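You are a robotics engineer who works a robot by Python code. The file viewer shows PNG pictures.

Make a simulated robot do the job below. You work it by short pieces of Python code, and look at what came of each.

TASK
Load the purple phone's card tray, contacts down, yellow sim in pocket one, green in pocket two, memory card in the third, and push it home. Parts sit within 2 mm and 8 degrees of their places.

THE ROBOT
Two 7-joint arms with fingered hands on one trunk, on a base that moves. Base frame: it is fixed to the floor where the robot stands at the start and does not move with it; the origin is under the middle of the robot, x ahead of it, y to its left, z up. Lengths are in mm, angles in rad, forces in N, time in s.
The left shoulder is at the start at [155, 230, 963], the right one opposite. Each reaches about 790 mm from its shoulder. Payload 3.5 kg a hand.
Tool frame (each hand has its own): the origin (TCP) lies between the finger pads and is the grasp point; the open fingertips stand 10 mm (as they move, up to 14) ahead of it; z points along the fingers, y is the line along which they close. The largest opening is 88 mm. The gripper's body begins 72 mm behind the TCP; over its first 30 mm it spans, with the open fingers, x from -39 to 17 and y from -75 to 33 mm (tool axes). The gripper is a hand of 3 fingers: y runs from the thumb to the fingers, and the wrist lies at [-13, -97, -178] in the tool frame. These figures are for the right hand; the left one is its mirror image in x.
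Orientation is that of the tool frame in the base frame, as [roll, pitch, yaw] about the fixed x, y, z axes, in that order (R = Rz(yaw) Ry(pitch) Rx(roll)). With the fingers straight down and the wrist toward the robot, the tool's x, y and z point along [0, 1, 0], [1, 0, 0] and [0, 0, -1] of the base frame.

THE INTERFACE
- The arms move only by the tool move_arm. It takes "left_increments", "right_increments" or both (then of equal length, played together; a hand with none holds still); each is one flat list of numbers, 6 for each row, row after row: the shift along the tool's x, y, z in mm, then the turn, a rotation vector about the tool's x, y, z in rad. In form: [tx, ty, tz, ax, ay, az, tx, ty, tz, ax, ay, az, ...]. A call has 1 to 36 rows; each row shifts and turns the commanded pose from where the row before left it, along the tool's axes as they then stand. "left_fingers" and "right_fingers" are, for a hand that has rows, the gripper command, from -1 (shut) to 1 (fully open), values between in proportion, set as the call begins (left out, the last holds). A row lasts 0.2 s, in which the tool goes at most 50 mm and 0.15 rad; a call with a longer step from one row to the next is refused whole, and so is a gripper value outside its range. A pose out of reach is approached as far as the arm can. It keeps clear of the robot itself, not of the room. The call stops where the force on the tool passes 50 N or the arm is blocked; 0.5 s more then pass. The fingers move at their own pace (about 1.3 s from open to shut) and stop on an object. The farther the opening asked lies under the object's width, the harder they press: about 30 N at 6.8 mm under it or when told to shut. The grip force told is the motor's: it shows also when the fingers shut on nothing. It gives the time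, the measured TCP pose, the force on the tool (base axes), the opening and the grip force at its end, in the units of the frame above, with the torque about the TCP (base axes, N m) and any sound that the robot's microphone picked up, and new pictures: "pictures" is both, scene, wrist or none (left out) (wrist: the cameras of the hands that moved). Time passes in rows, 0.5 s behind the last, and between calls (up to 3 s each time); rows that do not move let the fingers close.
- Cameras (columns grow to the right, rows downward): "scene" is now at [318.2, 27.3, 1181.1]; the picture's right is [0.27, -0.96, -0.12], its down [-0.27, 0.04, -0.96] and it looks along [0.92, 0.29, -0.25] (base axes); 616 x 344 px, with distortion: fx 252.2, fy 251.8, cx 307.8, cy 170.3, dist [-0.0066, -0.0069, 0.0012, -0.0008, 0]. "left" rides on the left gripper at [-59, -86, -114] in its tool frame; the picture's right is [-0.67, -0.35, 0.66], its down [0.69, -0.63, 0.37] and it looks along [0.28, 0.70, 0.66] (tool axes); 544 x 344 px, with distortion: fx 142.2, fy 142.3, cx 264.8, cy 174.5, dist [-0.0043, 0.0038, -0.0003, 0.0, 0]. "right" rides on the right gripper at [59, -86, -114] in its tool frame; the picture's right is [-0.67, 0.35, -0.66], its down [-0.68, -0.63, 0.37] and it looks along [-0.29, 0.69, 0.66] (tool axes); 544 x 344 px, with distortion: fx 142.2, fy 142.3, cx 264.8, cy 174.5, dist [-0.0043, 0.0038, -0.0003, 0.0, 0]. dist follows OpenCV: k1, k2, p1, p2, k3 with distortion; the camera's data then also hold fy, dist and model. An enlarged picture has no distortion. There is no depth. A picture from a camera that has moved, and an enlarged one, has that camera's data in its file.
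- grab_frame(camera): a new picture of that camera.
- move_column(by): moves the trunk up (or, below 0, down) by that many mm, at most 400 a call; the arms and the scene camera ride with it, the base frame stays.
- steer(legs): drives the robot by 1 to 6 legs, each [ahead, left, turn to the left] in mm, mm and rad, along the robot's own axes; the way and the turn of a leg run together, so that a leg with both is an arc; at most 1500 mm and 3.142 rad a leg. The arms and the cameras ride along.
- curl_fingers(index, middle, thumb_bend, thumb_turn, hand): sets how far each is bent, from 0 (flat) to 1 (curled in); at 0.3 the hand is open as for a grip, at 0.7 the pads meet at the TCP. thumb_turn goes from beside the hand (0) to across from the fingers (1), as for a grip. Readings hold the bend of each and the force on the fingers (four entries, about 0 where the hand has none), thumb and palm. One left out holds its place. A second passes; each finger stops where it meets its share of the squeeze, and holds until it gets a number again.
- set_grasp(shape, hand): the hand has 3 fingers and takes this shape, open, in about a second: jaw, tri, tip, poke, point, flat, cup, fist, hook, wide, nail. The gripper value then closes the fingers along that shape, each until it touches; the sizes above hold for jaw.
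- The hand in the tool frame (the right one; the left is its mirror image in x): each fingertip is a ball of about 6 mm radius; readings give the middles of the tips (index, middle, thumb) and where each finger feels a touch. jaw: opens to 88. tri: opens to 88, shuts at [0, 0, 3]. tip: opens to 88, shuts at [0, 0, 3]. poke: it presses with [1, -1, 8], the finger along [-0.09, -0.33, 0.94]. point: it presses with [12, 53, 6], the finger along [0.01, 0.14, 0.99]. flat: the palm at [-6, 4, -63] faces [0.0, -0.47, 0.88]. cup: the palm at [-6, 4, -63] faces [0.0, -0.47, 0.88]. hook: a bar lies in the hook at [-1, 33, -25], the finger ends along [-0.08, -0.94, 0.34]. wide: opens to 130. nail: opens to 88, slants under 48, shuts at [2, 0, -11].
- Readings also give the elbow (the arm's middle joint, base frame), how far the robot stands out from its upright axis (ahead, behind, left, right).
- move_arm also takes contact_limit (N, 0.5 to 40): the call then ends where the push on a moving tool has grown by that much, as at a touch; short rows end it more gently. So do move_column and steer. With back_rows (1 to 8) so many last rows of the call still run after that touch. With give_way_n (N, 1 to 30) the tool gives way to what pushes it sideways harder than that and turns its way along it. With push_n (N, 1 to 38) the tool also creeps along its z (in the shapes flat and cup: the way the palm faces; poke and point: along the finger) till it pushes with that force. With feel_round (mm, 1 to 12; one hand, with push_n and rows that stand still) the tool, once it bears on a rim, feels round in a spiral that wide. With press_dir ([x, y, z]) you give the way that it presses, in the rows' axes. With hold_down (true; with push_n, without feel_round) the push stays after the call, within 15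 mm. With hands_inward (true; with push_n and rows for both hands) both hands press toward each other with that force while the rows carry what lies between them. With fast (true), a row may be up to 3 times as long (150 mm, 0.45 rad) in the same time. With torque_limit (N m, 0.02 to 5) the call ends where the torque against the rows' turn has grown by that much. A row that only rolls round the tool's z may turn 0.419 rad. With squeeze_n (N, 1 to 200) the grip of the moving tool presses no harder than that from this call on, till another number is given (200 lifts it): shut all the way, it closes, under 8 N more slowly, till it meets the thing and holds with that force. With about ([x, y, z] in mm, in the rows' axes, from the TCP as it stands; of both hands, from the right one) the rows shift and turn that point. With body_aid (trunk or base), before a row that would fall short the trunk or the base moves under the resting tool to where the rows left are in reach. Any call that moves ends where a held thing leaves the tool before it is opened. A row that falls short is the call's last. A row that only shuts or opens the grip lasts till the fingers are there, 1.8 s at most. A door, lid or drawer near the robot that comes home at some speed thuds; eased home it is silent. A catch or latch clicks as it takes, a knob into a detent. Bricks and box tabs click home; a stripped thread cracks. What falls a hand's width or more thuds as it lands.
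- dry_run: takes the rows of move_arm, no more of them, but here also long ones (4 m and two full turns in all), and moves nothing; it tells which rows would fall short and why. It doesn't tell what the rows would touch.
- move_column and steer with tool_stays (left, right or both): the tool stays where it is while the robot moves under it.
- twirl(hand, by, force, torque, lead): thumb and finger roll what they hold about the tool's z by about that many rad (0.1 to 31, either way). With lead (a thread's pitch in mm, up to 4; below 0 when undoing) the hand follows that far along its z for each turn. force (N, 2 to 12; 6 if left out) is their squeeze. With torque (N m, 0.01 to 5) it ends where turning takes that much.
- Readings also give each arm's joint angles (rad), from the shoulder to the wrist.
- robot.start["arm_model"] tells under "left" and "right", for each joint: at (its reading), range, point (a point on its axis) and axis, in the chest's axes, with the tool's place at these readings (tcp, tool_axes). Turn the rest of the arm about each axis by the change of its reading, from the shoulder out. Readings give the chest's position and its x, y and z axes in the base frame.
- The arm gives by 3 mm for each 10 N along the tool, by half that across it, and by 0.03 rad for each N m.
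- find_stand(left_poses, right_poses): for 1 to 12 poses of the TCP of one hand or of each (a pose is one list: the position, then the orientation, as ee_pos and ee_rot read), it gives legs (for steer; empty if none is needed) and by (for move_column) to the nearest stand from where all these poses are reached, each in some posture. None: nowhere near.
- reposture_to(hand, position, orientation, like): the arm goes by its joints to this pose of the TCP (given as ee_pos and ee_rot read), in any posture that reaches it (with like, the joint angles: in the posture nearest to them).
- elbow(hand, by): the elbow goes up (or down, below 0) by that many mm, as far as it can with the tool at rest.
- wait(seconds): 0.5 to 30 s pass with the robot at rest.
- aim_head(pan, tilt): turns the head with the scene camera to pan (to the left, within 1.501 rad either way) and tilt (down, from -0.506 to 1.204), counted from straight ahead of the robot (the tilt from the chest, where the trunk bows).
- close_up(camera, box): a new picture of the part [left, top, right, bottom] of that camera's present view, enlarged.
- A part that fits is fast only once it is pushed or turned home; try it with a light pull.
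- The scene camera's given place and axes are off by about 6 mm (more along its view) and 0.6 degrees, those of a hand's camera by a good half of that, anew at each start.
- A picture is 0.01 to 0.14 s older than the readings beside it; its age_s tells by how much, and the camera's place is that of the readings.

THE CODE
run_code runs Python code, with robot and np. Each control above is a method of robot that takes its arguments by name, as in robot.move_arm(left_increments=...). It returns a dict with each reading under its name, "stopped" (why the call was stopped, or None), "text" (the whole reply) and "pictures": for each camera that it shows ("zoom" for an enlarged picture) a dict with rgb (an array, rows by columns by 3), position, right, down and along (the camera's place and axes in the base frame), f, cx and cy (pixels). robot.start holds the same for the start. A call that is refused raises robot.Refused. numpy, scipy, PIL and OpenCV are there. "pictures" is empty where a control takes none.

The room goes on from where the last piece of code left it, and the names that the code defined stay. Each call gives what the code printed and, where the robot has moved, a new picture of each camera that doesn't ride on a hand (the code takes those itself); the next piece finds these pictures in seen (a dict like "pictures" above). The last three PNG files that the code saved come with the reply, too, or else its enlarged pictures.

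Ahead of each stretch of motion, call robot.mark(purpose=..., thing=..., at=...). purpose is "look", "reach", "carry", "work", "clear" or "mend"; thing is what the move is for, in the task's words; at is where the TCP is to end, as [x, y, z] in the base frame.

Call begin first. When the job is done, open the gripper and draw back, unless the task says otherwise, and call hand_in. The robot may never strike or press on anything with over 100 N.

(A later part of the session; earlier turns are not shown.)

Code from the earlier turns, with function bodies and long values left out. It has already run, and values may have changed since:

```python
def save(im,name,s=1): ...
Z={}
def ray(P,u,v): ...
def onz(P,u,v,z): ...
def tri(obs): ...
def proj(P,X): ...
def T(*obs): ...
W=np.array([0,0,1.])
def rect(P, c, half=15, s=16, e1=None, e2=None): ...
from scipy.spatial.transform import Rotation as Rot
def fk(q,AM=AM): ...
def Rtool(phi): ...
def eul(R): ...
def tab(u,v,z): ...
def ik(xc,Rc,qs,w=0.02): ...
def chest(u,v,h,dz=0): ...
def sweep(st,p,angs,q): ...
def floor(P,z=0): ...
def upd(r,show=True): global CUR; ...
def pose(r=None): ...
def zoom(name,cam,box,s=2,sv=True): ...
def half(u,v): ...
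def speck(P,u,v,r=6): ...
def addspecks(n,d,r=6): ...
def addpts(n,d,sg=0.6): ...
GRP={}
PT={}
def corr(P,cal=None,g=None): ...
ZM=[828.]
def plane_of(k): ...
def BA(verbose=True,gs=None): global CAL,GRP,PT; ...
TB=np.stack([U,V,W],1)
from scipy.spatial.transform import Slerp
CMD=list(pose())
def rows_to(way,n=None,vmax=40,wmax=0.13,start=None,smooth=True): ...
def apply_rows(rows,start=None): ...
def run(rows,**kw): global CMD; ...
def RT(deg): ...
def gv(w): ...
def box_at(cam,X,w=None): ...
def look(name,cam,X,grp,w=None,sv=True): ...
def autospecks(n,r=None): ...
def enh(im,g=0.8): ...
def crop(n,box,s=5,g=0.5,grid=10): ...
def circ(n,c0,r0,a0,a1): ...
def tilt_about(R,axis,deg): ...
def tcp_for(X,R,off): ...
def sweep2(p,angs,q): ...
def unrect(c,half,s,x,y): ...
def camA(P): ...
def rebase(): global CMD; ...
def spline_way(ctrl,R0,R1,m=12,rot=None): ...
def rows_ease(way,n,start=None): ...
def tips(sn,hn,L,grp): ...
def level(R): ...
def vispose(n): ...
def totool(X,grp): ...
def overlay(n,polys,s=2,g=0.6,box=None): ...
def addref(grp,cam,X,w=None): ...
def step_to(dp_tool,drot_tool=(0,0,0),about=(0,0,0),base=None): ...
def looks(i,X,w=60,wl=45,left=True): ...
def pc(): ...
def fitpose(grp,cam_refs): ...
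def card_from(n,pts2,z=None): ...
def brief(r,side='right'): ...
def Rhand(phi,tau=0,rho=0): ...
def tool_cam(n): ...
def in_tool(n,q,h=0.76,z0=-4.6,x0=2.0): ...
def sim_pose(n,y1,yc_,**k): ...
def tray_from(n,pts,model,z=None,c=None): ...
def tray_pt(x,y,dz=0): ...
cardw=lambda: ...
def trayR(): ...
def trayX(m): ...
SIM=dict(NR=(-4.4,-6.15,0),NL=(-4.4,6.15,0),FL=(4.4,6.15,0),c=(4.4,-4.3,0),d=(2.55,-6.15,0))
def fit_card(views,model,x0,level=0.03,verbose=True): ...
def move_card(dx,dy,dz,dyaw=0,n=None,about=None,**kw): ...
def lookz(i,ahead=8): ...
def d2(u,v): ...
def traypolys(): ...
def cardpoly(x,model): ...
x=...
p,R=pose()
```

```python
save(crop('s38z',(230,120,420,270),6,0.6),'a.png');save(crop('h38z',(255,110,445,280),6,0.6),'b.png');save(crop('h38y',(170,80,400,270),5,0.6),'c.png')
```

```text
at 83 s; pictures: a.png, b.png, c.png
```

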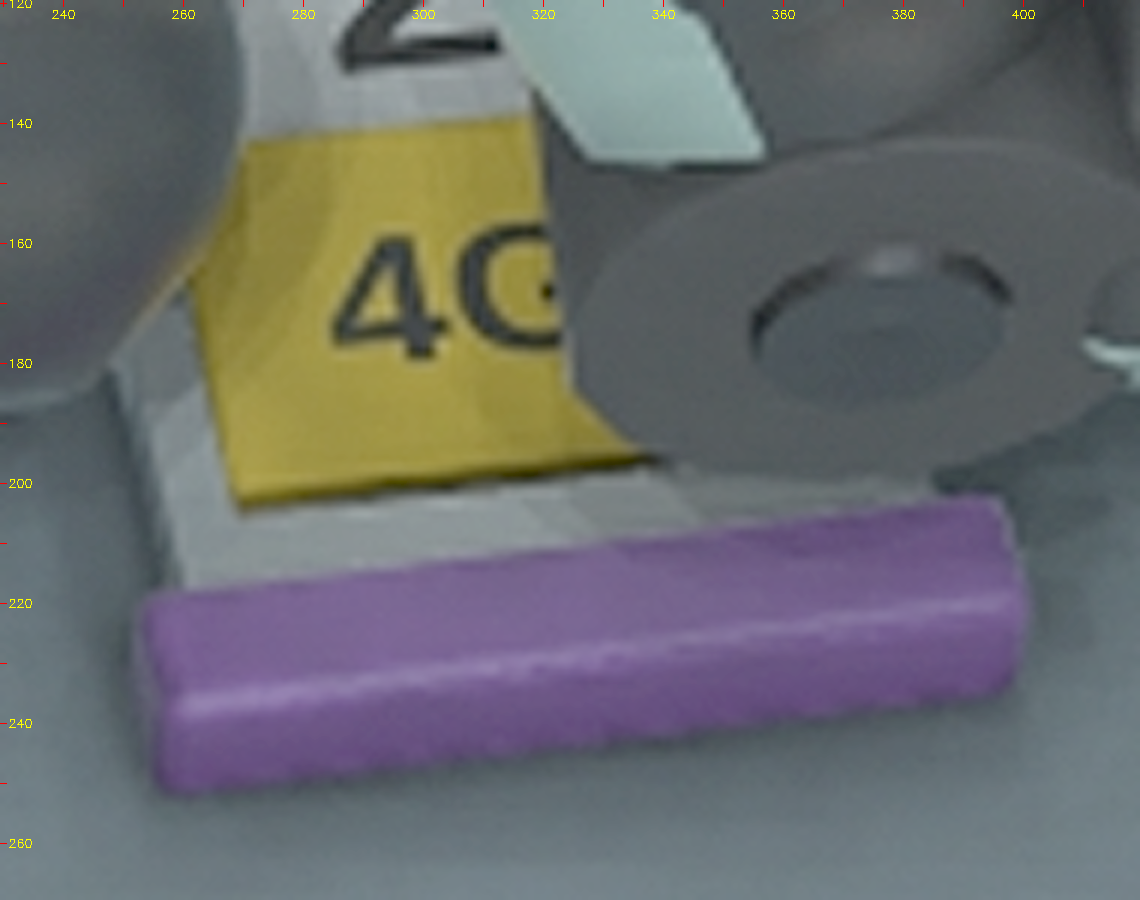

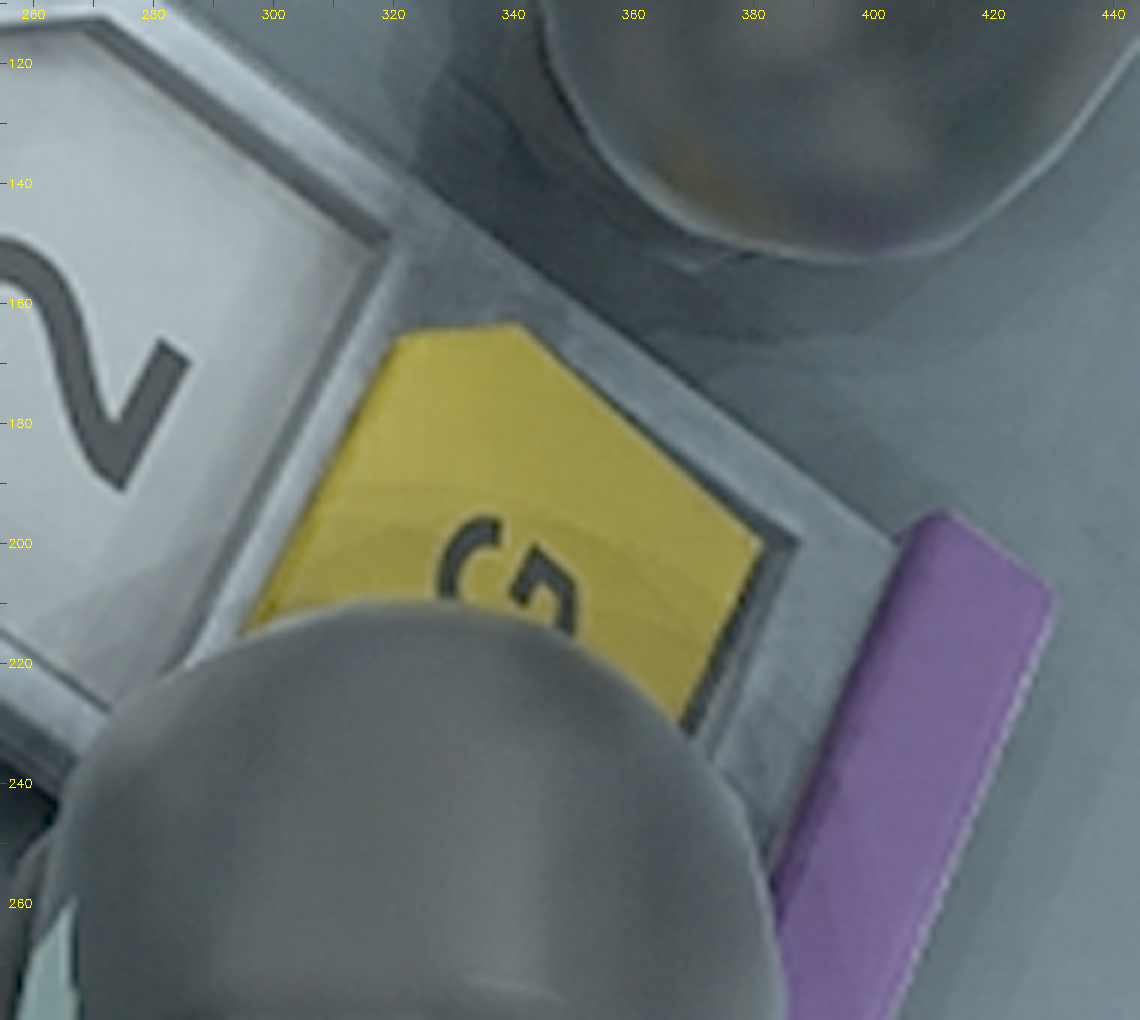

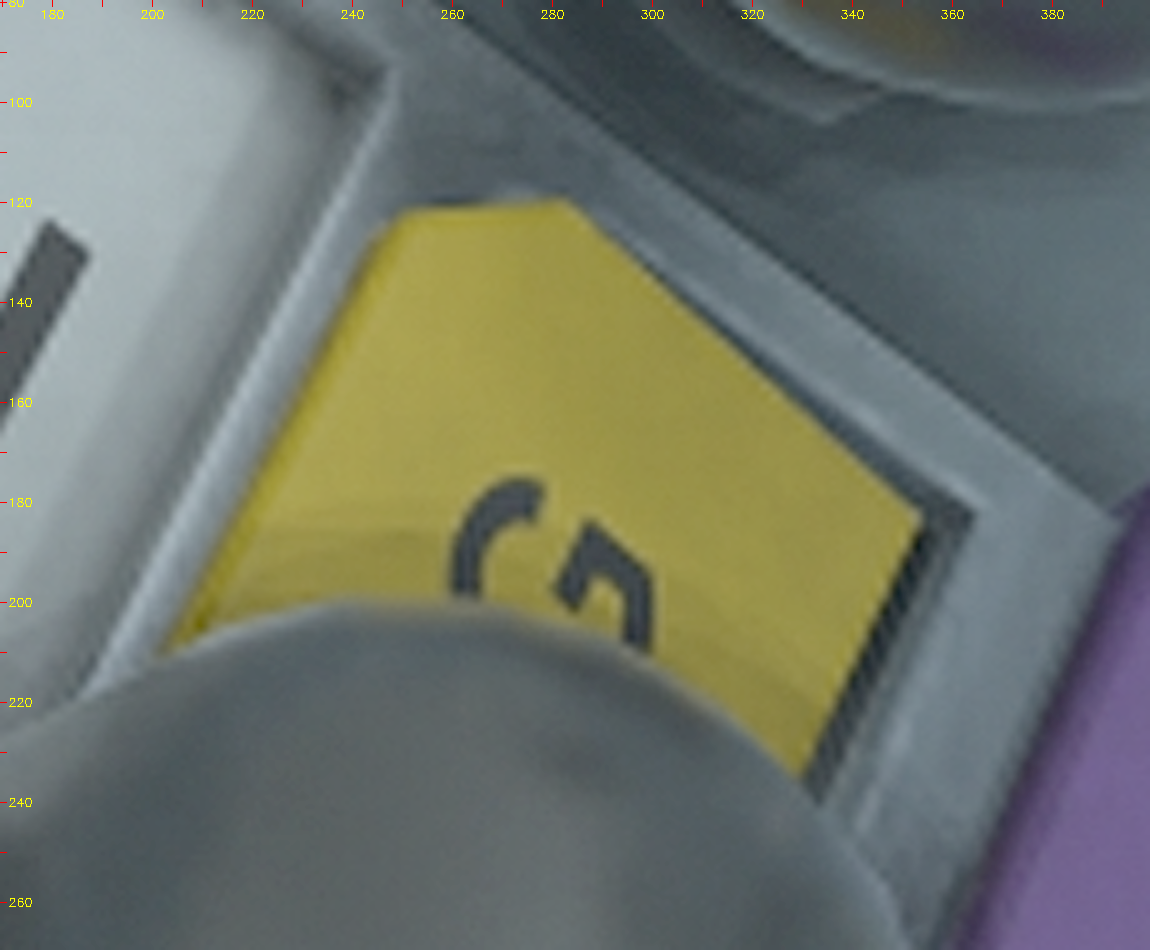

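```python
GRP['S38']=GRP['S37'].copy();GRP['R38']=GRP['R37'].copy()
x=fit_card({'h38z':({'FR':(281,4),'FL':(147,186),'MFR':(267,58),'MFL':(181,176),'MNR':(497,201),'MNL':(414,346),'b2NR':d2(320,149),'b2FL':(421,361),'b1NR':d2(387.5,199.5)},{'NR':d2(381.5,200),'c':d2(321,165.8),'d':d2(341,163.3),('c','FL'):d2(298,212),('NR','NL'):d2(367.5,229)}),
 's38z':({'b1NL':d2(269,205.3)},{'NL':d2(268.7,202),('NL','NR'):d2(335,195),('c','FL'):d2(294,141)})},SIM,[6.6,0,0.5],level=0.2)
for k,q in SIM.items(): print(k,(x[:3]+Rot.from_rotvec(x[3:6]).as_matrix()@np.array(q,float)).round(2))
save(overlay('s38z',traypolys()+[cardpoly(x,SIM)],6,box=(230,120,420,270)),'a.png');save(overlay('h38z',traypolys()+[cardpoly(x,SIM)],6,box=(255,110,445,280)),'b.png')
```

```text
card in tray [6.88 0.14 0.21] deg [-1.4 -5.  -0.6] sd [0.05 0.09 0.11] [0.7 0.6 0.3]
{('h38z', 'FR'): [0.4, -1.0], ('h38z', 'FL'): [0.8, 1.3], ('h38z', 'MFR'): [0.0, -2.0], ('h38z', 'MFL'): [1.1, -1.1], ('h38z', 'MNR'): [1.0, -0.1], ('h38z', 'MNL'): [-0.7, 0.0], ('h38z', 'b2NR'): [-0.4, -0.5], ('h38z', 'b2FL'): [-1.2, 2.1], ('h38z', 'b1NR'): [-1.0, 0.6], ('h38z', 'card', 'NR'): [-0.1, 0.3], ('h38z', 'card', 'c'): [2.8, -1.0], ('h38z', 'card', 'd'): [-2.7, 1.0], ('h38z', 'card', ('c', 'FL')): [-0.6], ('h38z', 'card', ('NR', 'NL')): [0.5], ('s38z', 'b1NL'): [-0.3, 0.4], ('s38z', 'card', 'NL'): [0.3, 0.5], ('s38z', 'card', ('NL', 'NR')): [1.1], ('s38z', 'card', ('c', 'FL')): [0.4]}
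NR [ 2.42 -5.97 -0.02]
NL [ 2.57  6.33 -0.32]
FL [11.34  6.24  0.45]
c [11.21 -4.21  0.7 ]
d [ 9.34 -6.04  0.59]
at 83 s; pictures: a.png, b.png
```

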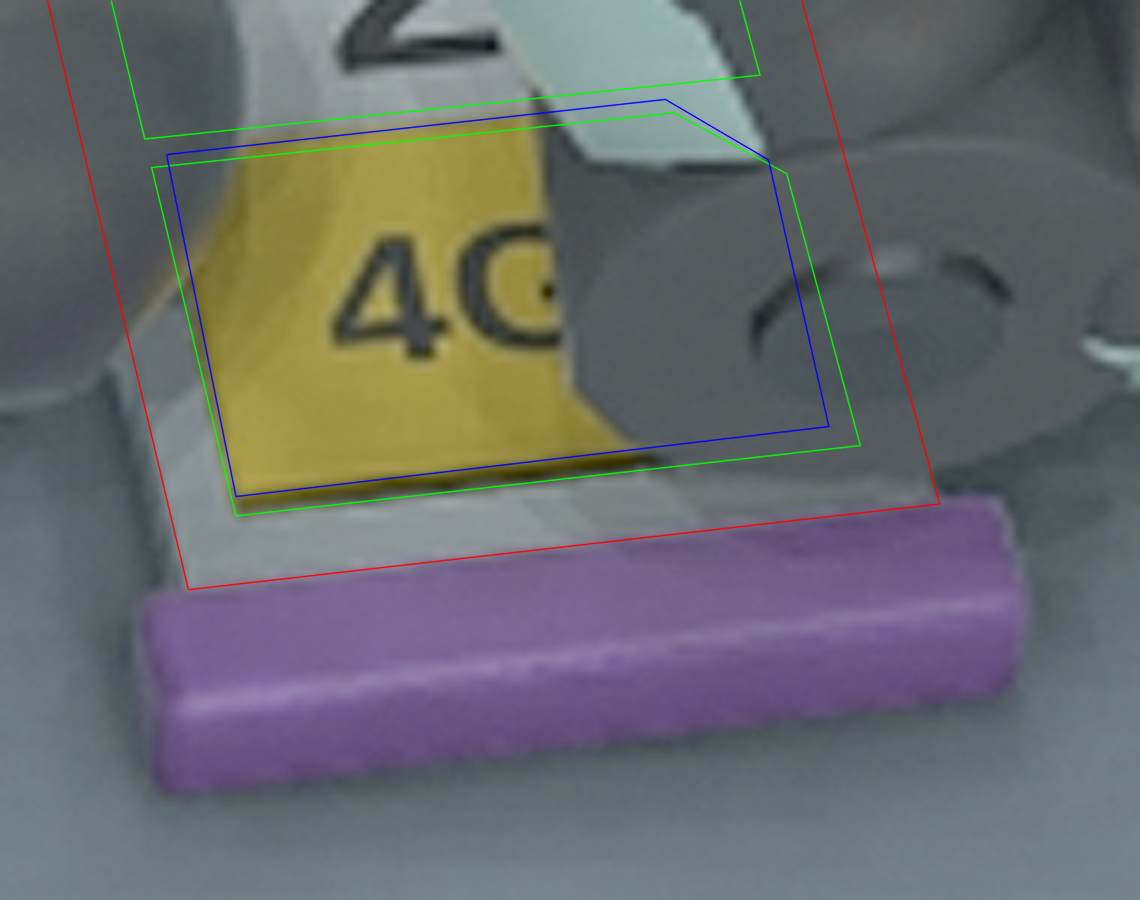

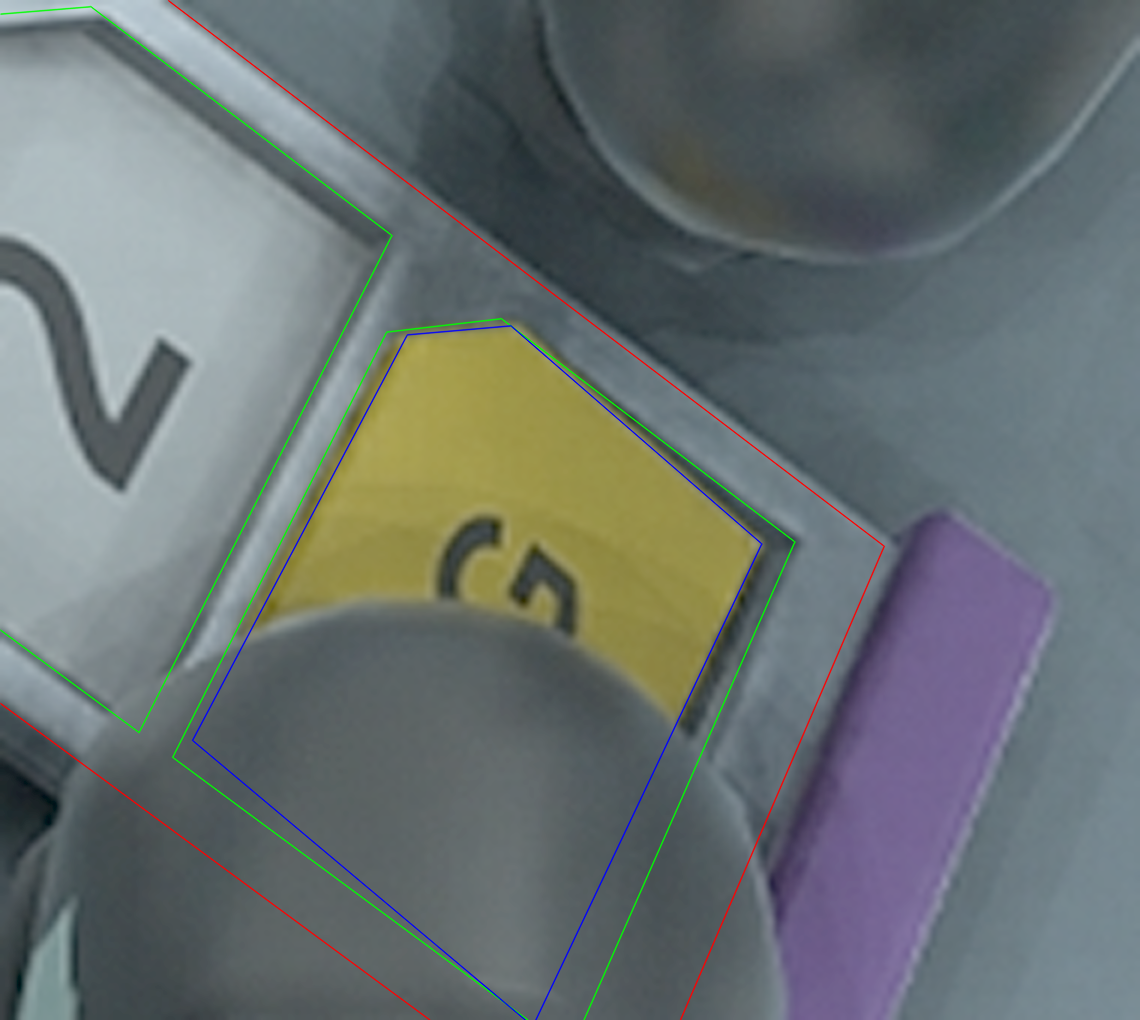

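```python
p,R=pose();rebase()
robot.mark(purpose='mend',thing='yellow sim',at=[float(a) for a in p+trayR()@np.array([-.5,0,0])])
r=run([0.]*18,right_fingers=gv(6.2),squeeze_n=3)
lookz(39)
```

```text
t 84.2 stopped None
ee_pos [789.5, 88.2, 819.9]; ee_rot [3.14, -0.144, -0.211]; wrist_force [-0.4, -0.2, -0.4]; mean force [0.16, -0.1, -0.15]; width 6.6; grip_force 0.1; finger forces [0.1, 0.1, 0.0, 0.0, 0.0, 0.0]; fingertips [[2.8, 7.8, -10.6], [-7.2, -3.8, -41.0], [2.1, -10.1, -12.3]]; bend [0.74, 0.94, 0.5, 1.0]; joint angles [2.325, 1.084, -1.759, 2.058, -2.274, 2.447, -0.808]
meas-cmd (tab) [0. 0. 0.] rot mrad [0. 0. 0.] TCP tab [ 779.24 -154.51  819.9 ]
at 84 s; pictures: scene, a1.png, a2.png
```

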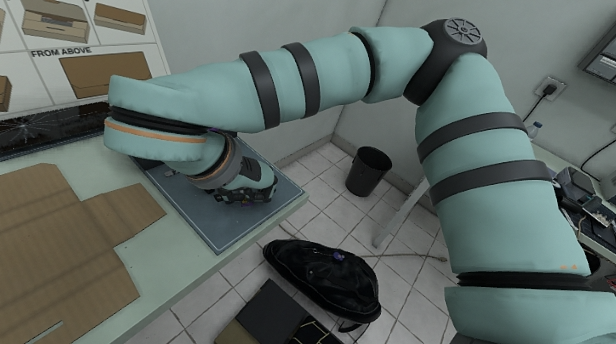

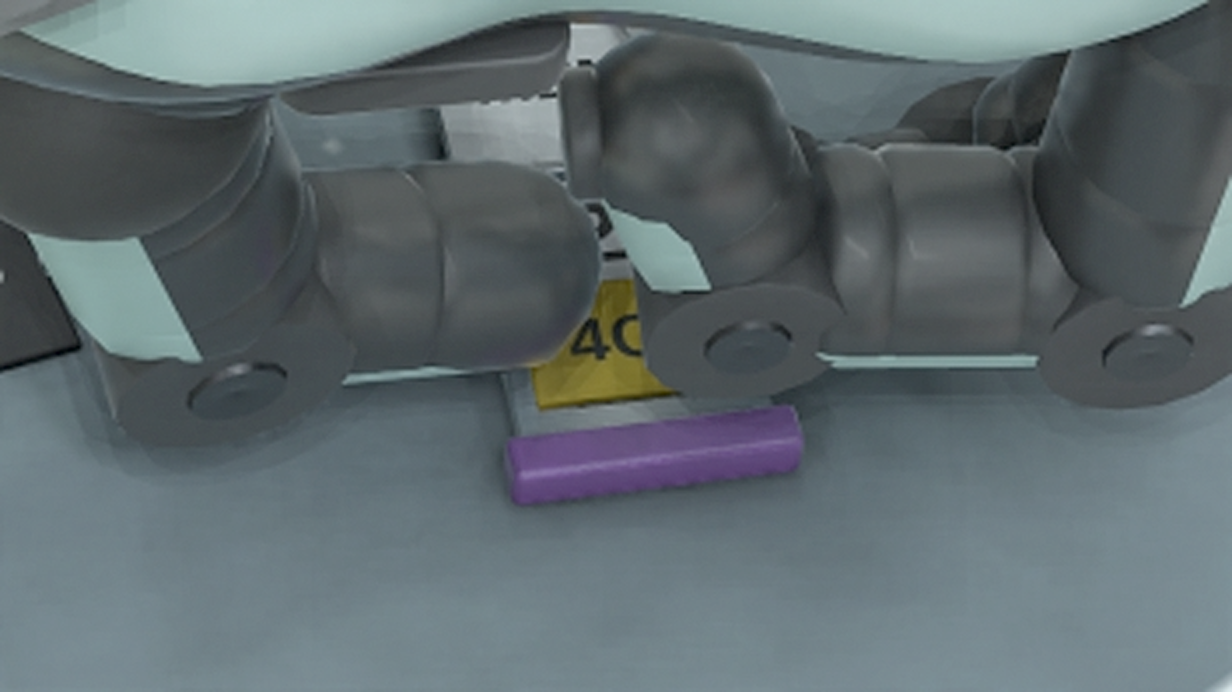

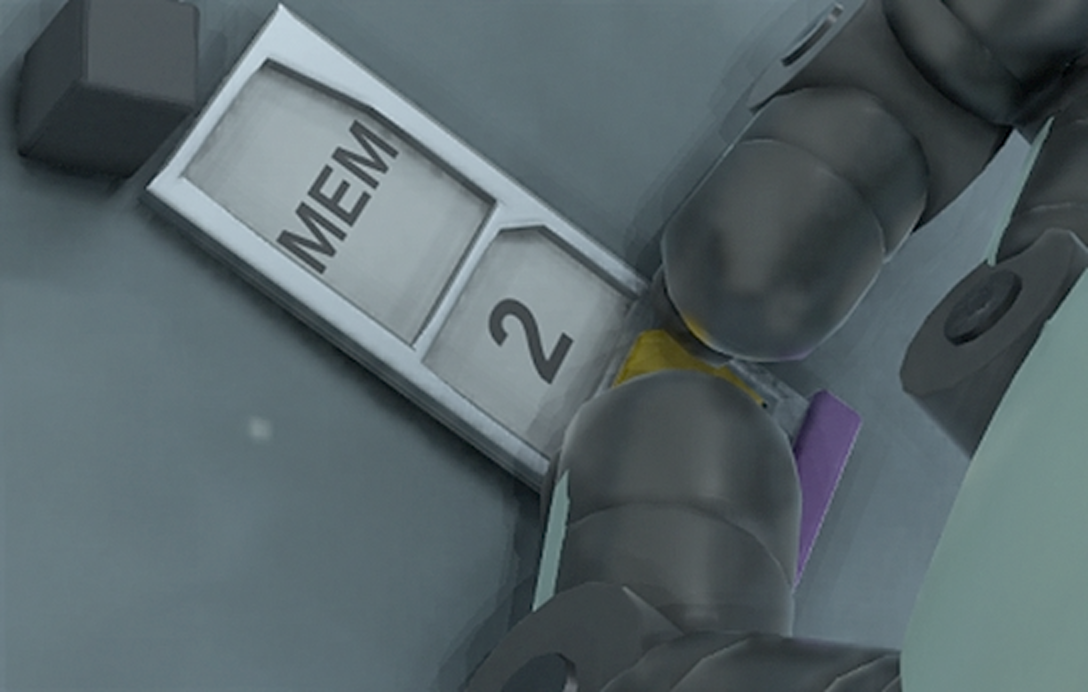

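```python
p,R=pose();rebase()
robot.mark(purpose='mend',thing='yellow sim',at=[float(a) for a in p+trayR()@np.array([-1,0,-0.8])])
dn=[float(a) for a in R.T@(-W)];bx=R.T@(trayR()@np.array([-0.5,0,0]))
rows=[0.]*18+[*map(float,bx),0.,0.,0.]*2+[0.]*6
r=run(rows,push_n=3,press_dir=dn)
lookz(40)
```

```text
t 85.9 stopped None
ee_pos [787.8, 88.4, 820.4]; ee_rot [3.14, -0.144, -0.211]; wrist_force [2.2, -0.3, 4.9]; width 5.6; grip_force 0.0; finger forces [2.7, 0.0, 0.0, 0.0, 1.9, 0.0]; fingertips [[3.1, 9.1, -10.3], [-8.1, -3.6, -40.5], [2.4, -9.4, -11.6]]; touch [[0.2, 7.0, -4.5], None, [-3.0, -6.8, -5.8]]; bend [0.74, 0.93, 0.5, 1.0]; joint angles [2.323, 1.082, -1.758, 2.059, -2.274, 2.447, -0.805]
meas-cmd (tab) [-0.69  0.21  0.48] rot mrad [0. 0. 0.] TCP tab [ 777.68 -153.81  820.4 ]
at 86 s; pictures: scene, a1.png, a2.png
```

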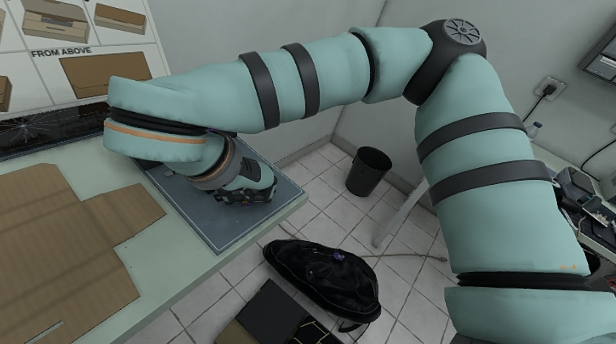

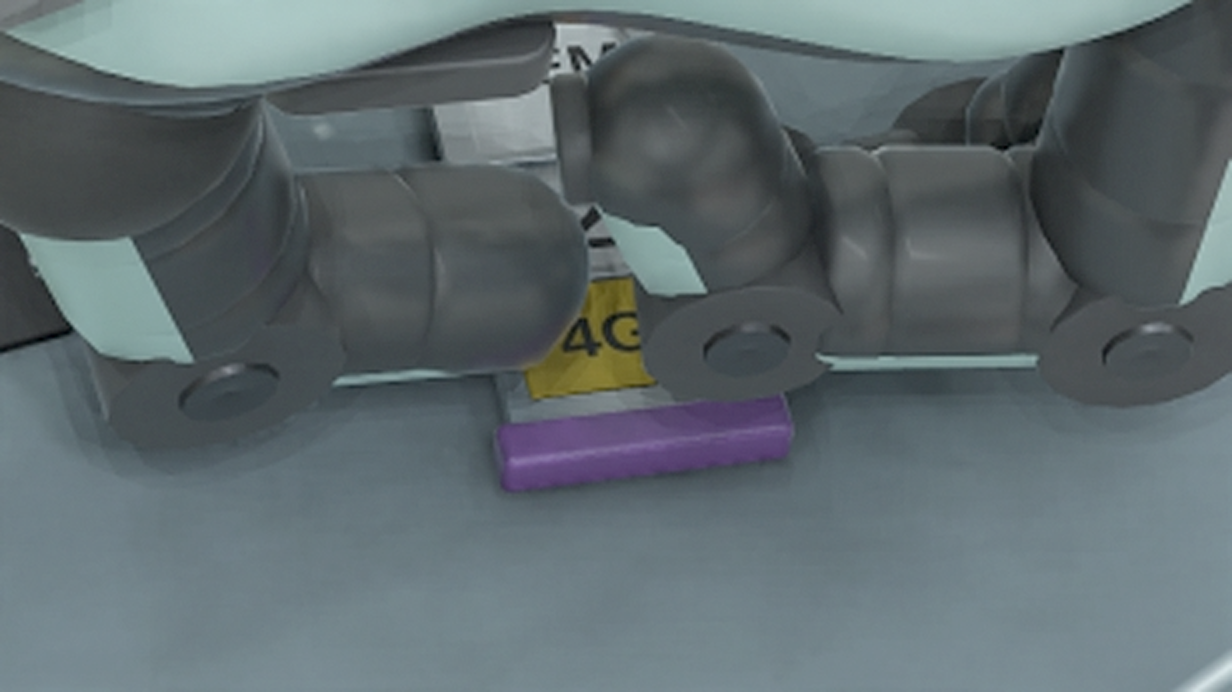

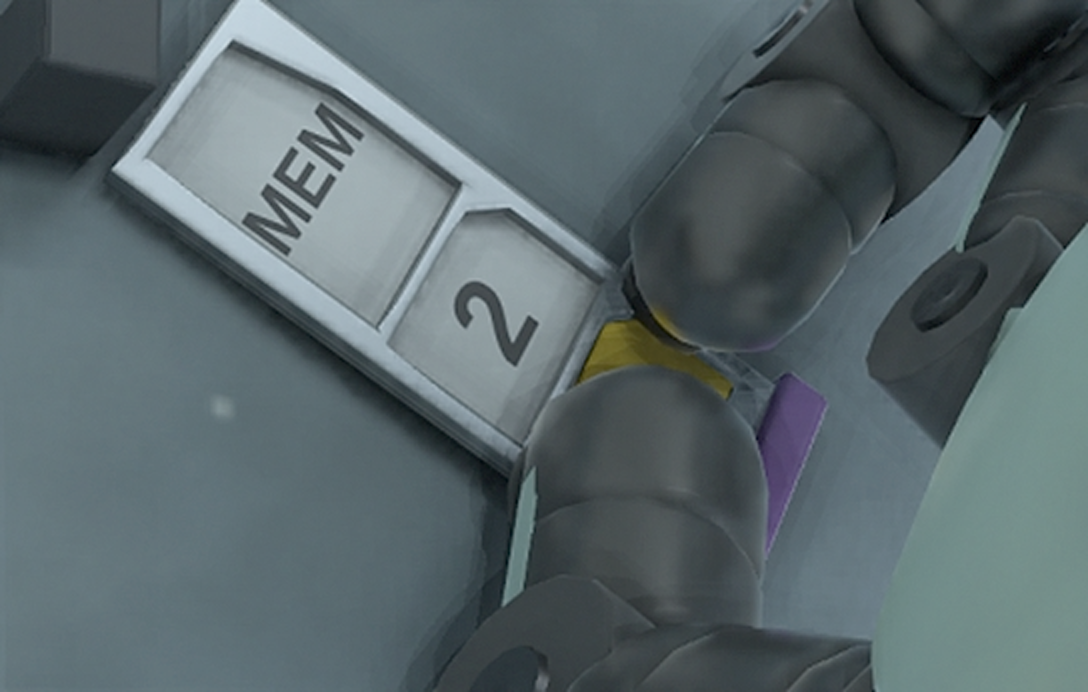

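```python
for k,v in PT.items(): print(k,(v@TB).round(1))
save(crop('h40z',(245,110,435,280),6,0.6),'a.png')
look('h40g','right',tab(842,-205,823),'R40',w=90,sv=False);save(enh(Z['h40g']['rgb'],0.7),'b.png',2)
look('s40g','scene',tab(842,-205,823),'S40',w=90,sv=False);save(enh(Z['s40g']['rgb'],0.7),'c.png',2)
print([n for n in Z])
```

```text
bFL [ 851.9 -118.3  838.3]
bFR [ 851.8 -128.9  838.3]
bNL [ 821.9 -118.2  839.1]
bNR [ 821.9 -128.6  838.7]
crL [915.8 -73.2 822.1]
crR [ 914.8 -246.5  822.1]
gFL [ 844.8 -212.9  822.4]
gNL [ 836.1 -211.8  823. ]
gNR [ 834.9 -224.1  822.5]
hole [891.  -93.3 823.8]
m1 [ 816.9 -122.9  822.8]
m2 [ 813.7 -133.4  822.6]
m3 [ 799.6 -129.   822.3]
m4 [ 802.1 -120.2  822.5]
slTL [ 921.  -115.9  853.8]
slTR [ 920.9 -131.8  853.7]
spA [ 868.3 -123.   822.1]
spB [ 831.7 -102.9  822. ]
spC [ 803.6 -151.2  822.1]
spD [ 779.  -158.7  822.1]
spE [ 803.8 -193.5  822.1]
spF [ 756.7 -119.7  822.1]
spG [ 774.5 -233.9  822.1]
tipL [ 884.5 -206.8  822.5]
tipU [ 884.5 -206.4  832.6]
trFL [ 814.5 -200.7  833.3]
trFR [ 814.3 -216.8  832.4]
y1 [ 849.9 -102.1  822.4]
y2 [ 838.5 -106.3  822.5]
y3 [835.4 -98.3 822.5]
cFL [ 775.3 -199.1  825.2]
cFR [ 775.2 -217.6  824.7]
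cNL [ 772.  -197.9  826.2]
cNR [ 772.  -217.   824.9]
k1FL [ 787.  -202.3  826.8]
k1NL [ 777.6 -201.9  824.9]
k1NR [ 777.6 -215.1  824.6]
k1c [ 786.8 -213.2  826.6]
k2FL [ 796.9 -202.3  829.3]
k2NL [ 787.8 -202.2  827.2]
k2NR [ 787.8 -215.1  827. ]
k2c [ 797.  -213.6  828.8]
kMFL [ 813.3 -203.   832.7]
kMFR [ 813.3 -213.   832.4]
kMNL [ 797.8 -202.7  829.4]
kMNR [ 797.9 -214.5  829.4]
ya1 [ 852.1 -101.   822.8]
ya3 [837.  -99.9 822.7]
yac [845.8 -94.5 822.7]
yad [848.7 -95.1 822.8]
yb1 [854.2 -99.4 822.8]
yb3 [839.2 -97.3 822.7]
ybc [848.2 -92.5 822.8]
ybd [851.1 -93.4 822.8]
ctn [819.7  11.6 820.2]
tb1 [748.3 -52.3 818.8]
tb2 [811.8   1.5 818.7]
yc3 [832.5 -96.8 823.1]
ycc [842.3 -93.9 822.9]
ycd [844.9 -95.2 823.1]
['a', 'b', 'c', 'r0', 'l0', 's1a', 's1b', 'h1a', 'h1t', 'h1i', 'h2t', 'h2a', 'h2b', 's2t', 'l2t', 's2a', 'h2c', 's2c', 'h3', 's3', 'h3b', 's3b', 'h3c', 's3c', 'h4', 's4', 'h4b', 'h4c', 'h5', 's5', 'h5b', 'h5c', 'h6', 's6', 'l6', 's6b', 'h7', 's7', 'l7', 'ref39', 'ref40', 'ref41', 'h8', 's8', 'l8', 'ref45', 'ref46', 'ref47', 'h9', 's9', 'l9', 'h10', 's10', 'l10', 'ref54', 'ref55', 'ref56', 'ref57', 'h11', 's11', 'l11', 'h12', 's12', 'l12', 'h13', 's13', 'l13', 'h14', 's14', 'l14', 'h15', 's15', 'l15', 'h16', 's16', 'l16', 'h17', 's17', 'l17', 'ref79', 'ref80', 'ref81', 'ref82', 'hx', 'sx', 'h18', 's18', 'l18', 'ref88', 'ref89', 'ref90', 'ref91', 'h19', 's19', 'ref94', 'ref95', 'h20', 's20', 'l20', 'h21', 's21', 'l21', 'h22', 's22', 'l22', 'm1', 'm2', 'm3', 'ref108', 'ref109', 'ref110', 'm4', 'm5', 'm6', 'h23', 's23', 'l23', 'h24', 's24', 'l24', 'h25', 's25', 'l25', 'h26', 's26', 'l26', 'h27', 's27', 'l27', 'h28', 's28', 'l28', 'ref132', 'ref133', 'ref134', 'ref135', 'h29', 's29', 'l29', 'h30', 's30', 'l30', 'h31', 's31', 'l31', 'h32', 's32', 'l32', 'h33', 's33',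 'l33', 'h34', 's34', 'l34', 'h35', 's35', 's35z', 'h35z', 'ref158', 'ref159', 'ref160', 's36z', 'h36z', 's37z', 'h37z', 's38z', 'h38z', 'h38y', 's38y', 's39z', 'h39z', 's40z', 'h40z', 'h40g', 's40g']
at 86 s; pictures: a.png, b.png, c.png
```

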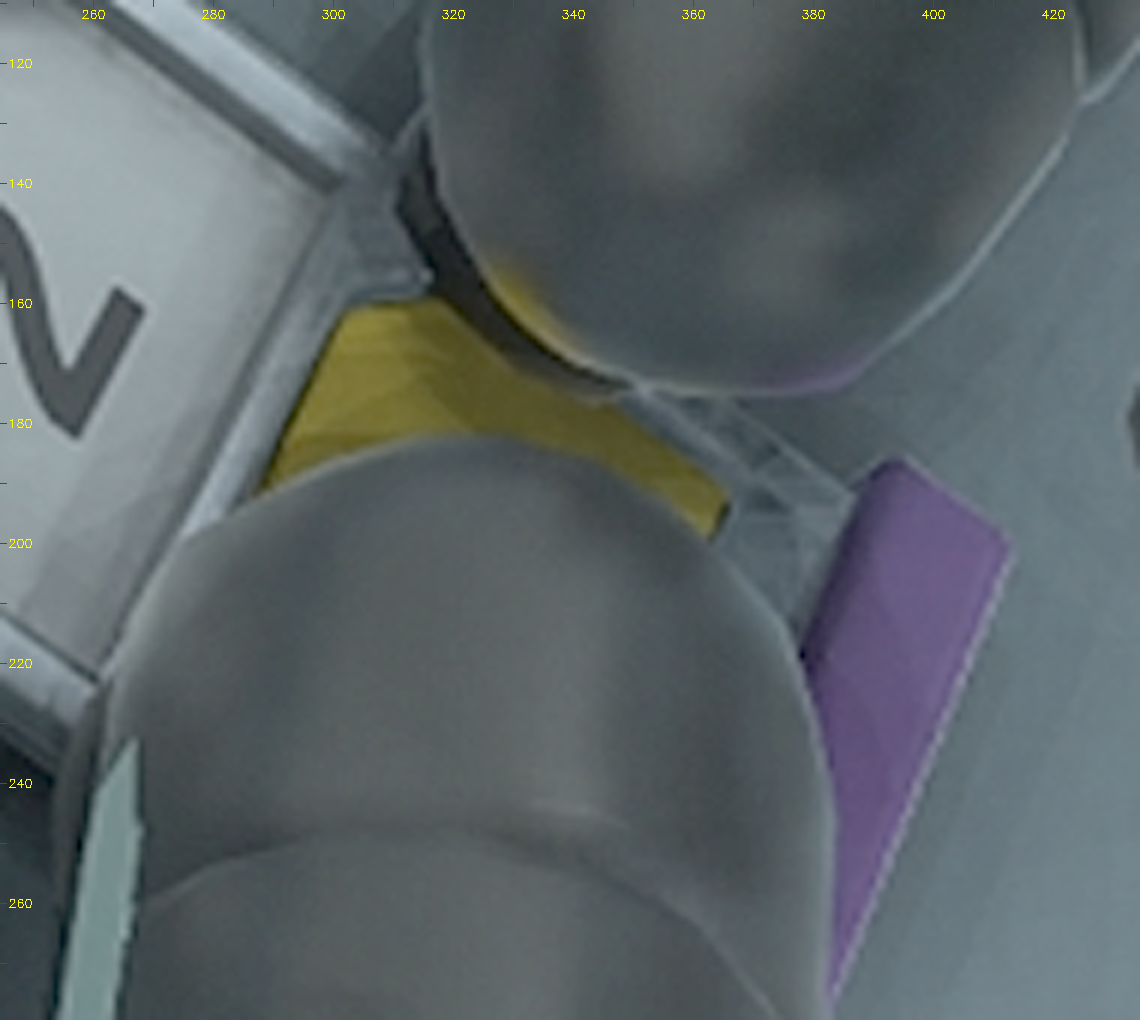

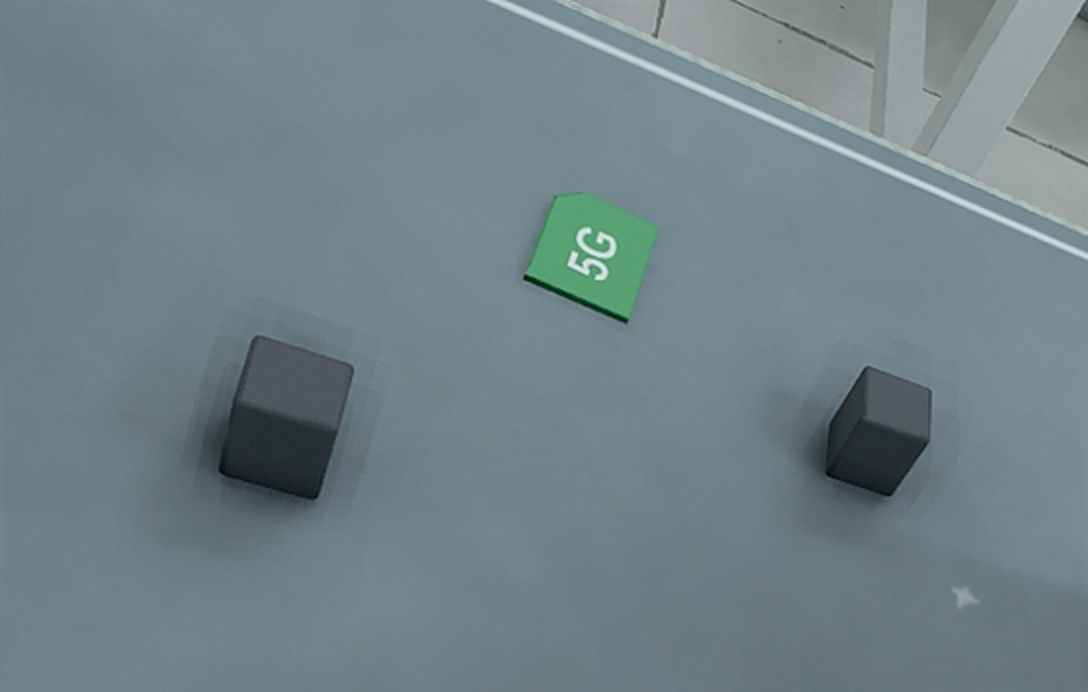

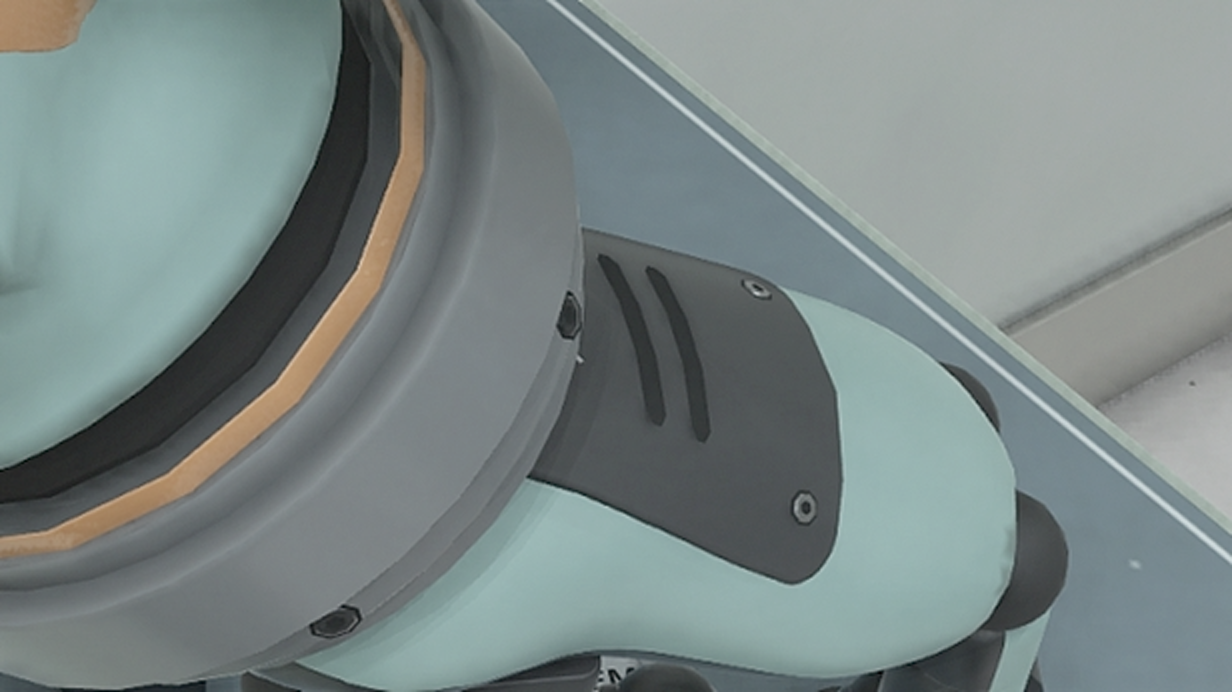

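```python
autospecks('h40z');autospecks('h40g');addspecks('h40g',{'E':(963,596)},r=10)
addref('R40','right',PT['spA'],w=60);addref('R40','right',PT['spB'],w=60)
addpts('h40g',{'gFL':(524,275),'gNL':(629,317),'gNR':(659,228)})
BA()
Q=corr(Z['h40g'])
print('ZM',ZM)
for k,q in {'gFL':(524,275),'gNL':(629,317),'gNR':(659,228),'gc':(554,196),'gd':(582,192)}.items(): print(k,(onz(Q,*half(*q),ZM[0]+0.76)@TB).round(2))
for k,q in {'baseFL':(219,471),'baseNL':(318,499),'c2FL':(826,474),'c2NL':(890,495)}.items(): print(k,(onz(Q,*half(*q),ZM[0])@TB).round(2))
for h in (7,8.5,10):
    print(h,[(onz(Q,*half(*q),ZM[0]+h)@TB).round(1).tolist() for q in [(233,404),(337,431),(354,366),(255,335)]])
```

```text
h40z [('spC', np.float64(2.6), np.float64(4.6))]
h40g [('spE', np.float64(1.1), np.float64(2.3))]
ref175 [('spA', np.float64(2.1), np.float64(6.5))]
ref176 []
cost 442.6 n 574 zm 822.18 +- 1.02
scene [-2.95  2.94 -0.77] [ 14.1 -11.1   0.3] sd [0.66 0.8  0.77] [1.1 1.5 1.2]
right [-0.22  2.37  0.03] [-6.7  1.8  0.2] sd [0.64 0.43 0.73] [1.3 1.1 1.3]
left [-1.79  1.92  1.41] [ 0.9 -5.   4.7] sd [1.05 0.8  1.13] [1.5 1.8 1.6]
S17 [-0.08 -0.06  0.05] [ 0.2 -0.2  0.1]
S18 [ 0.01 -0.03 -0.02] [-0.1  0.  -0. ]
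S2 [-0.05  0.01 -0.19] [-1.3  0.1  1.2]
S22 [ 0.02 -0.25 -0.02] [ 0.3 -0.1  0.4]
S28 [0.03 0.02 0.2 ] [ 0.6 -0.1 -0.5]
S3 [0.13 0.07 0.  ] [-0.2  0.3 -0.5]
S35 [-0.06  0.03  0.04] [-0.5 -0.1  0.4]
S4 [ 0.12 -0.08 -0.21] [-0.4  0.   0.7]
S5 [-0.15 -0.01  0.1 ] [ 0.2 -0.1  0.5]
S6 [0.05 0.05 0.07] [ 0.6 -0.3 -0.7]
S7 [ 0.12  0.01 -0.07] [ 0.  -0.   0.1]
S8 [ 0.01  0.15 -0.07] [-0.  -0.2 -0. ]
{'s1a': 0.3, 'h1a': 0.73, 'a': 0.42, 'r0': 0.53, 'l0': 0.6, 'h1t': 0.46, 's1b': 0.47, 'b': 0.29, 'h2a': 0.41, 'h2b': 0.27, 'h2t': 0.33, 's2a': 0.41, 'l2t': 1.61, 'h2c': 0.68, 's2c': 0.46, 'h3': 0.26, 's3': 0.28, 'h3b': 0.03, 's3b': 0.12, 'h3c': 0.02, 's3c': 0.33, 'h4': 0.53, 's4': 0.24, 'h4b': 0.17, 'h4c': 0.12, 'h5': 0.64, 's5': 0.33, 'h5b': 0.13, 'h5c': 0.04, 's6b': 0.05, 's6': 0.15, 'ref39': 0.06, 'ref40': 0.02, 'ref41': 0.06, 's7': 0.39, 'ref45': 0.1, 'ref46': 0.02, 'ref47': 0.05, 's8': 0.5, 'h8': 0.3, 'l8': 0.3, 'ref54': 0.14, 'ref55': 0.07, 'ref56': 0.11, 'ref57': 0.07, 's10': 0.3, 'h10': 0.25, 'l10': 0.35, 'ref79': 0.11, 'ref80': 0.04, 'ref81': 0.05, 'ref82': 0.02, 's17': 0.3, 'h17': 0.33, 'l17': 0.35, 'ref88': 0.07, 'ref89': 0.02, 'ref90': 0.02, 'ref91': 0.02, 'ref94': 0.02, 'ref95': 0.01, 'h18': 0.21, 'ref108': 0.07, 'ref109': 0.02, 'ref110': 0.03, 'm2': 0.27, 'm1': 0.18, 'm4': 0.11, 'm6': 0.05, 'm5': 0.11, 'ref132': 0.14, 'ref133': 0.18, 'ref134': 0.12, 'ref135': 0.15, 'h28': 0.21, 'l28': 2.51, 's28': 0.28, 'ref159': 0.2, 'ref160': 0.02, 'h35': 0.11, 's35': 0.02, 'h36z': 0.01, 'h37z': 0.01, 'h40z': 0.07, 'h40g': 0.21, 'ref175': 0.01}
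ZM [np.float64(822.175140677851)]
gFL [ 844.76 -212.17  822.94]
gNL [ 835.99 -211.66  822.94]
gNR [ 834.65 -223.49  822.94]
gc [ 843.68 -222.49  822.94]
gd [ 841.52 -224.25  822.94]
baseFL [ 861.51 -184.33  822.18]
baseNL [ 855.12 -184.28  822.18]
c2FL [ 817.29 -202.17  822.18]
c2NL [ 811.17 -202.17  822.18]
7 [[861.6, -185.0, 829.2], [855.2, -185.4, 829.2], [855.2, -191.6, 829.2], [861.6, -191.6, 829.2]]
8.5 [[861.5, -183.9, 830.7], [855.2, -184.2, 830.7], [855.2, -190.3, 830.7], [861.5, -190.3, 830.7]]
10 [[861.5, -182.7, 832.2], [855.2, -183.0, 832.2], [855.2, -189.1, 832.2], [861.4, -189.1, 832.2]]
at 86 s; pictures: 462_zoom.png, 464_zoom.png
```

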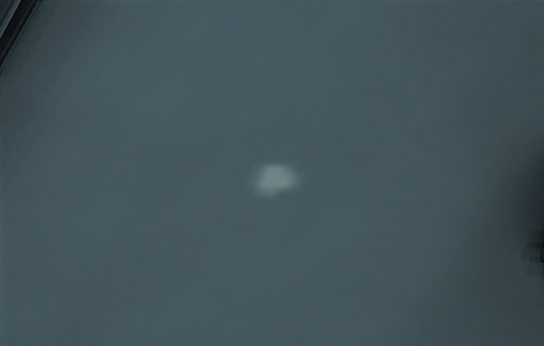

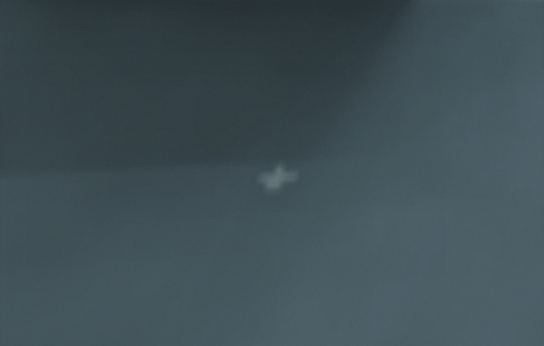

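```python
G=tab(839.7,-217.85,ZM[0]);R1=Rhand(-95.7,0.4,8.65)
pG=tcp_for(G,R1,(0.1,-0.3,-4.3));print(pG@TB)
rebase();p0,R0=CMD
end=pG+W*12
ctrl=[p0,p0+W*22,p0+W*24+(end-p0)*0.1,end+W*12,end]
way=spline_way(ctrl,R0,R1,m=16,rot=lambda t:Slerp([0,1],Rot.from_matrix([R0,R1]))(np.clip((t-0.12)/0.85,0,1)).as_matrix())
rows=rows_ease(way,11)
print(np.array([(w[0]@TB).round(1) for w in way])[::2])
print(robot.dry_run(right_increments=rows)['text'][:300])
robot.mark(purpose='reach',thing='green sim',at=[float(a) for a in pG])
r=run(rows,right_fingers=gv(13))
look('h41','right',G,'R41',w=50,sv=False);look('s41','scene',G,'S41',w=60,sv=False);look('s41t','scene',tray_pt(18,0),'S41',w=50,sv=False)
save(enh(Z['h41']['rgb'],0.7),'a.png',2);save(enh(Z['s41']['rgb'],0.7),'b.png',2);save(enh(Z['s41t']['rgb'],0.7),'c.png',2)
```

```text
[ 840.21238741 -218.23255737  817.91120951]
rows 11 max step 17.5 0.057
[[ 777.9 -154.   825.5]
 [ 780.  -156.2  833.2]
 [ 785.3 -161.6  838.1]
 [ 794.  -170.6  840.7]
 [ 805.7 -182.7  841.3]
 [ 818.8 -196.2  840. ]
 [ 831.  -208.7  837.1]
 [ 839.  -217.   832.7]]
every row is in reach
right fingertips at the last pose, as now bent (base frame): [[871.0, 37.0, 839.0], [854.0, 46.0, 867.0], [866.0, 55.0, 841.0]]
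t 88.6 stopped None
ee_pos [867.4, 46.5, 830.0]; ee_rot [3.133, -0.151, 0.21]; wrist_force [0.2, 0.3, -0.5]; width 15.2; grip_force 0.0; finger forces [0.0, 0.0, 0.1, 0.0, 0.0, 0.1]; fingertips [[1.6, 13.1, -9.6], [-8.1, -3.6, -40.5], [2.1, -14.0, -12.4]]; bend [0.72, 0.93, 0.5, 1.0]; joint angles [2.395, 1.22, -1.897, 1.993, -2.417, 2.155, -1.225]
meas-cmd (tab) [0.68 0.43 0.09] rot mrad [-1.5  0.1  1.2] TCP tab [ 840.9 -217.8  830. ]
at 89 s; pictures: scene, a.png, b.png, c.png
```

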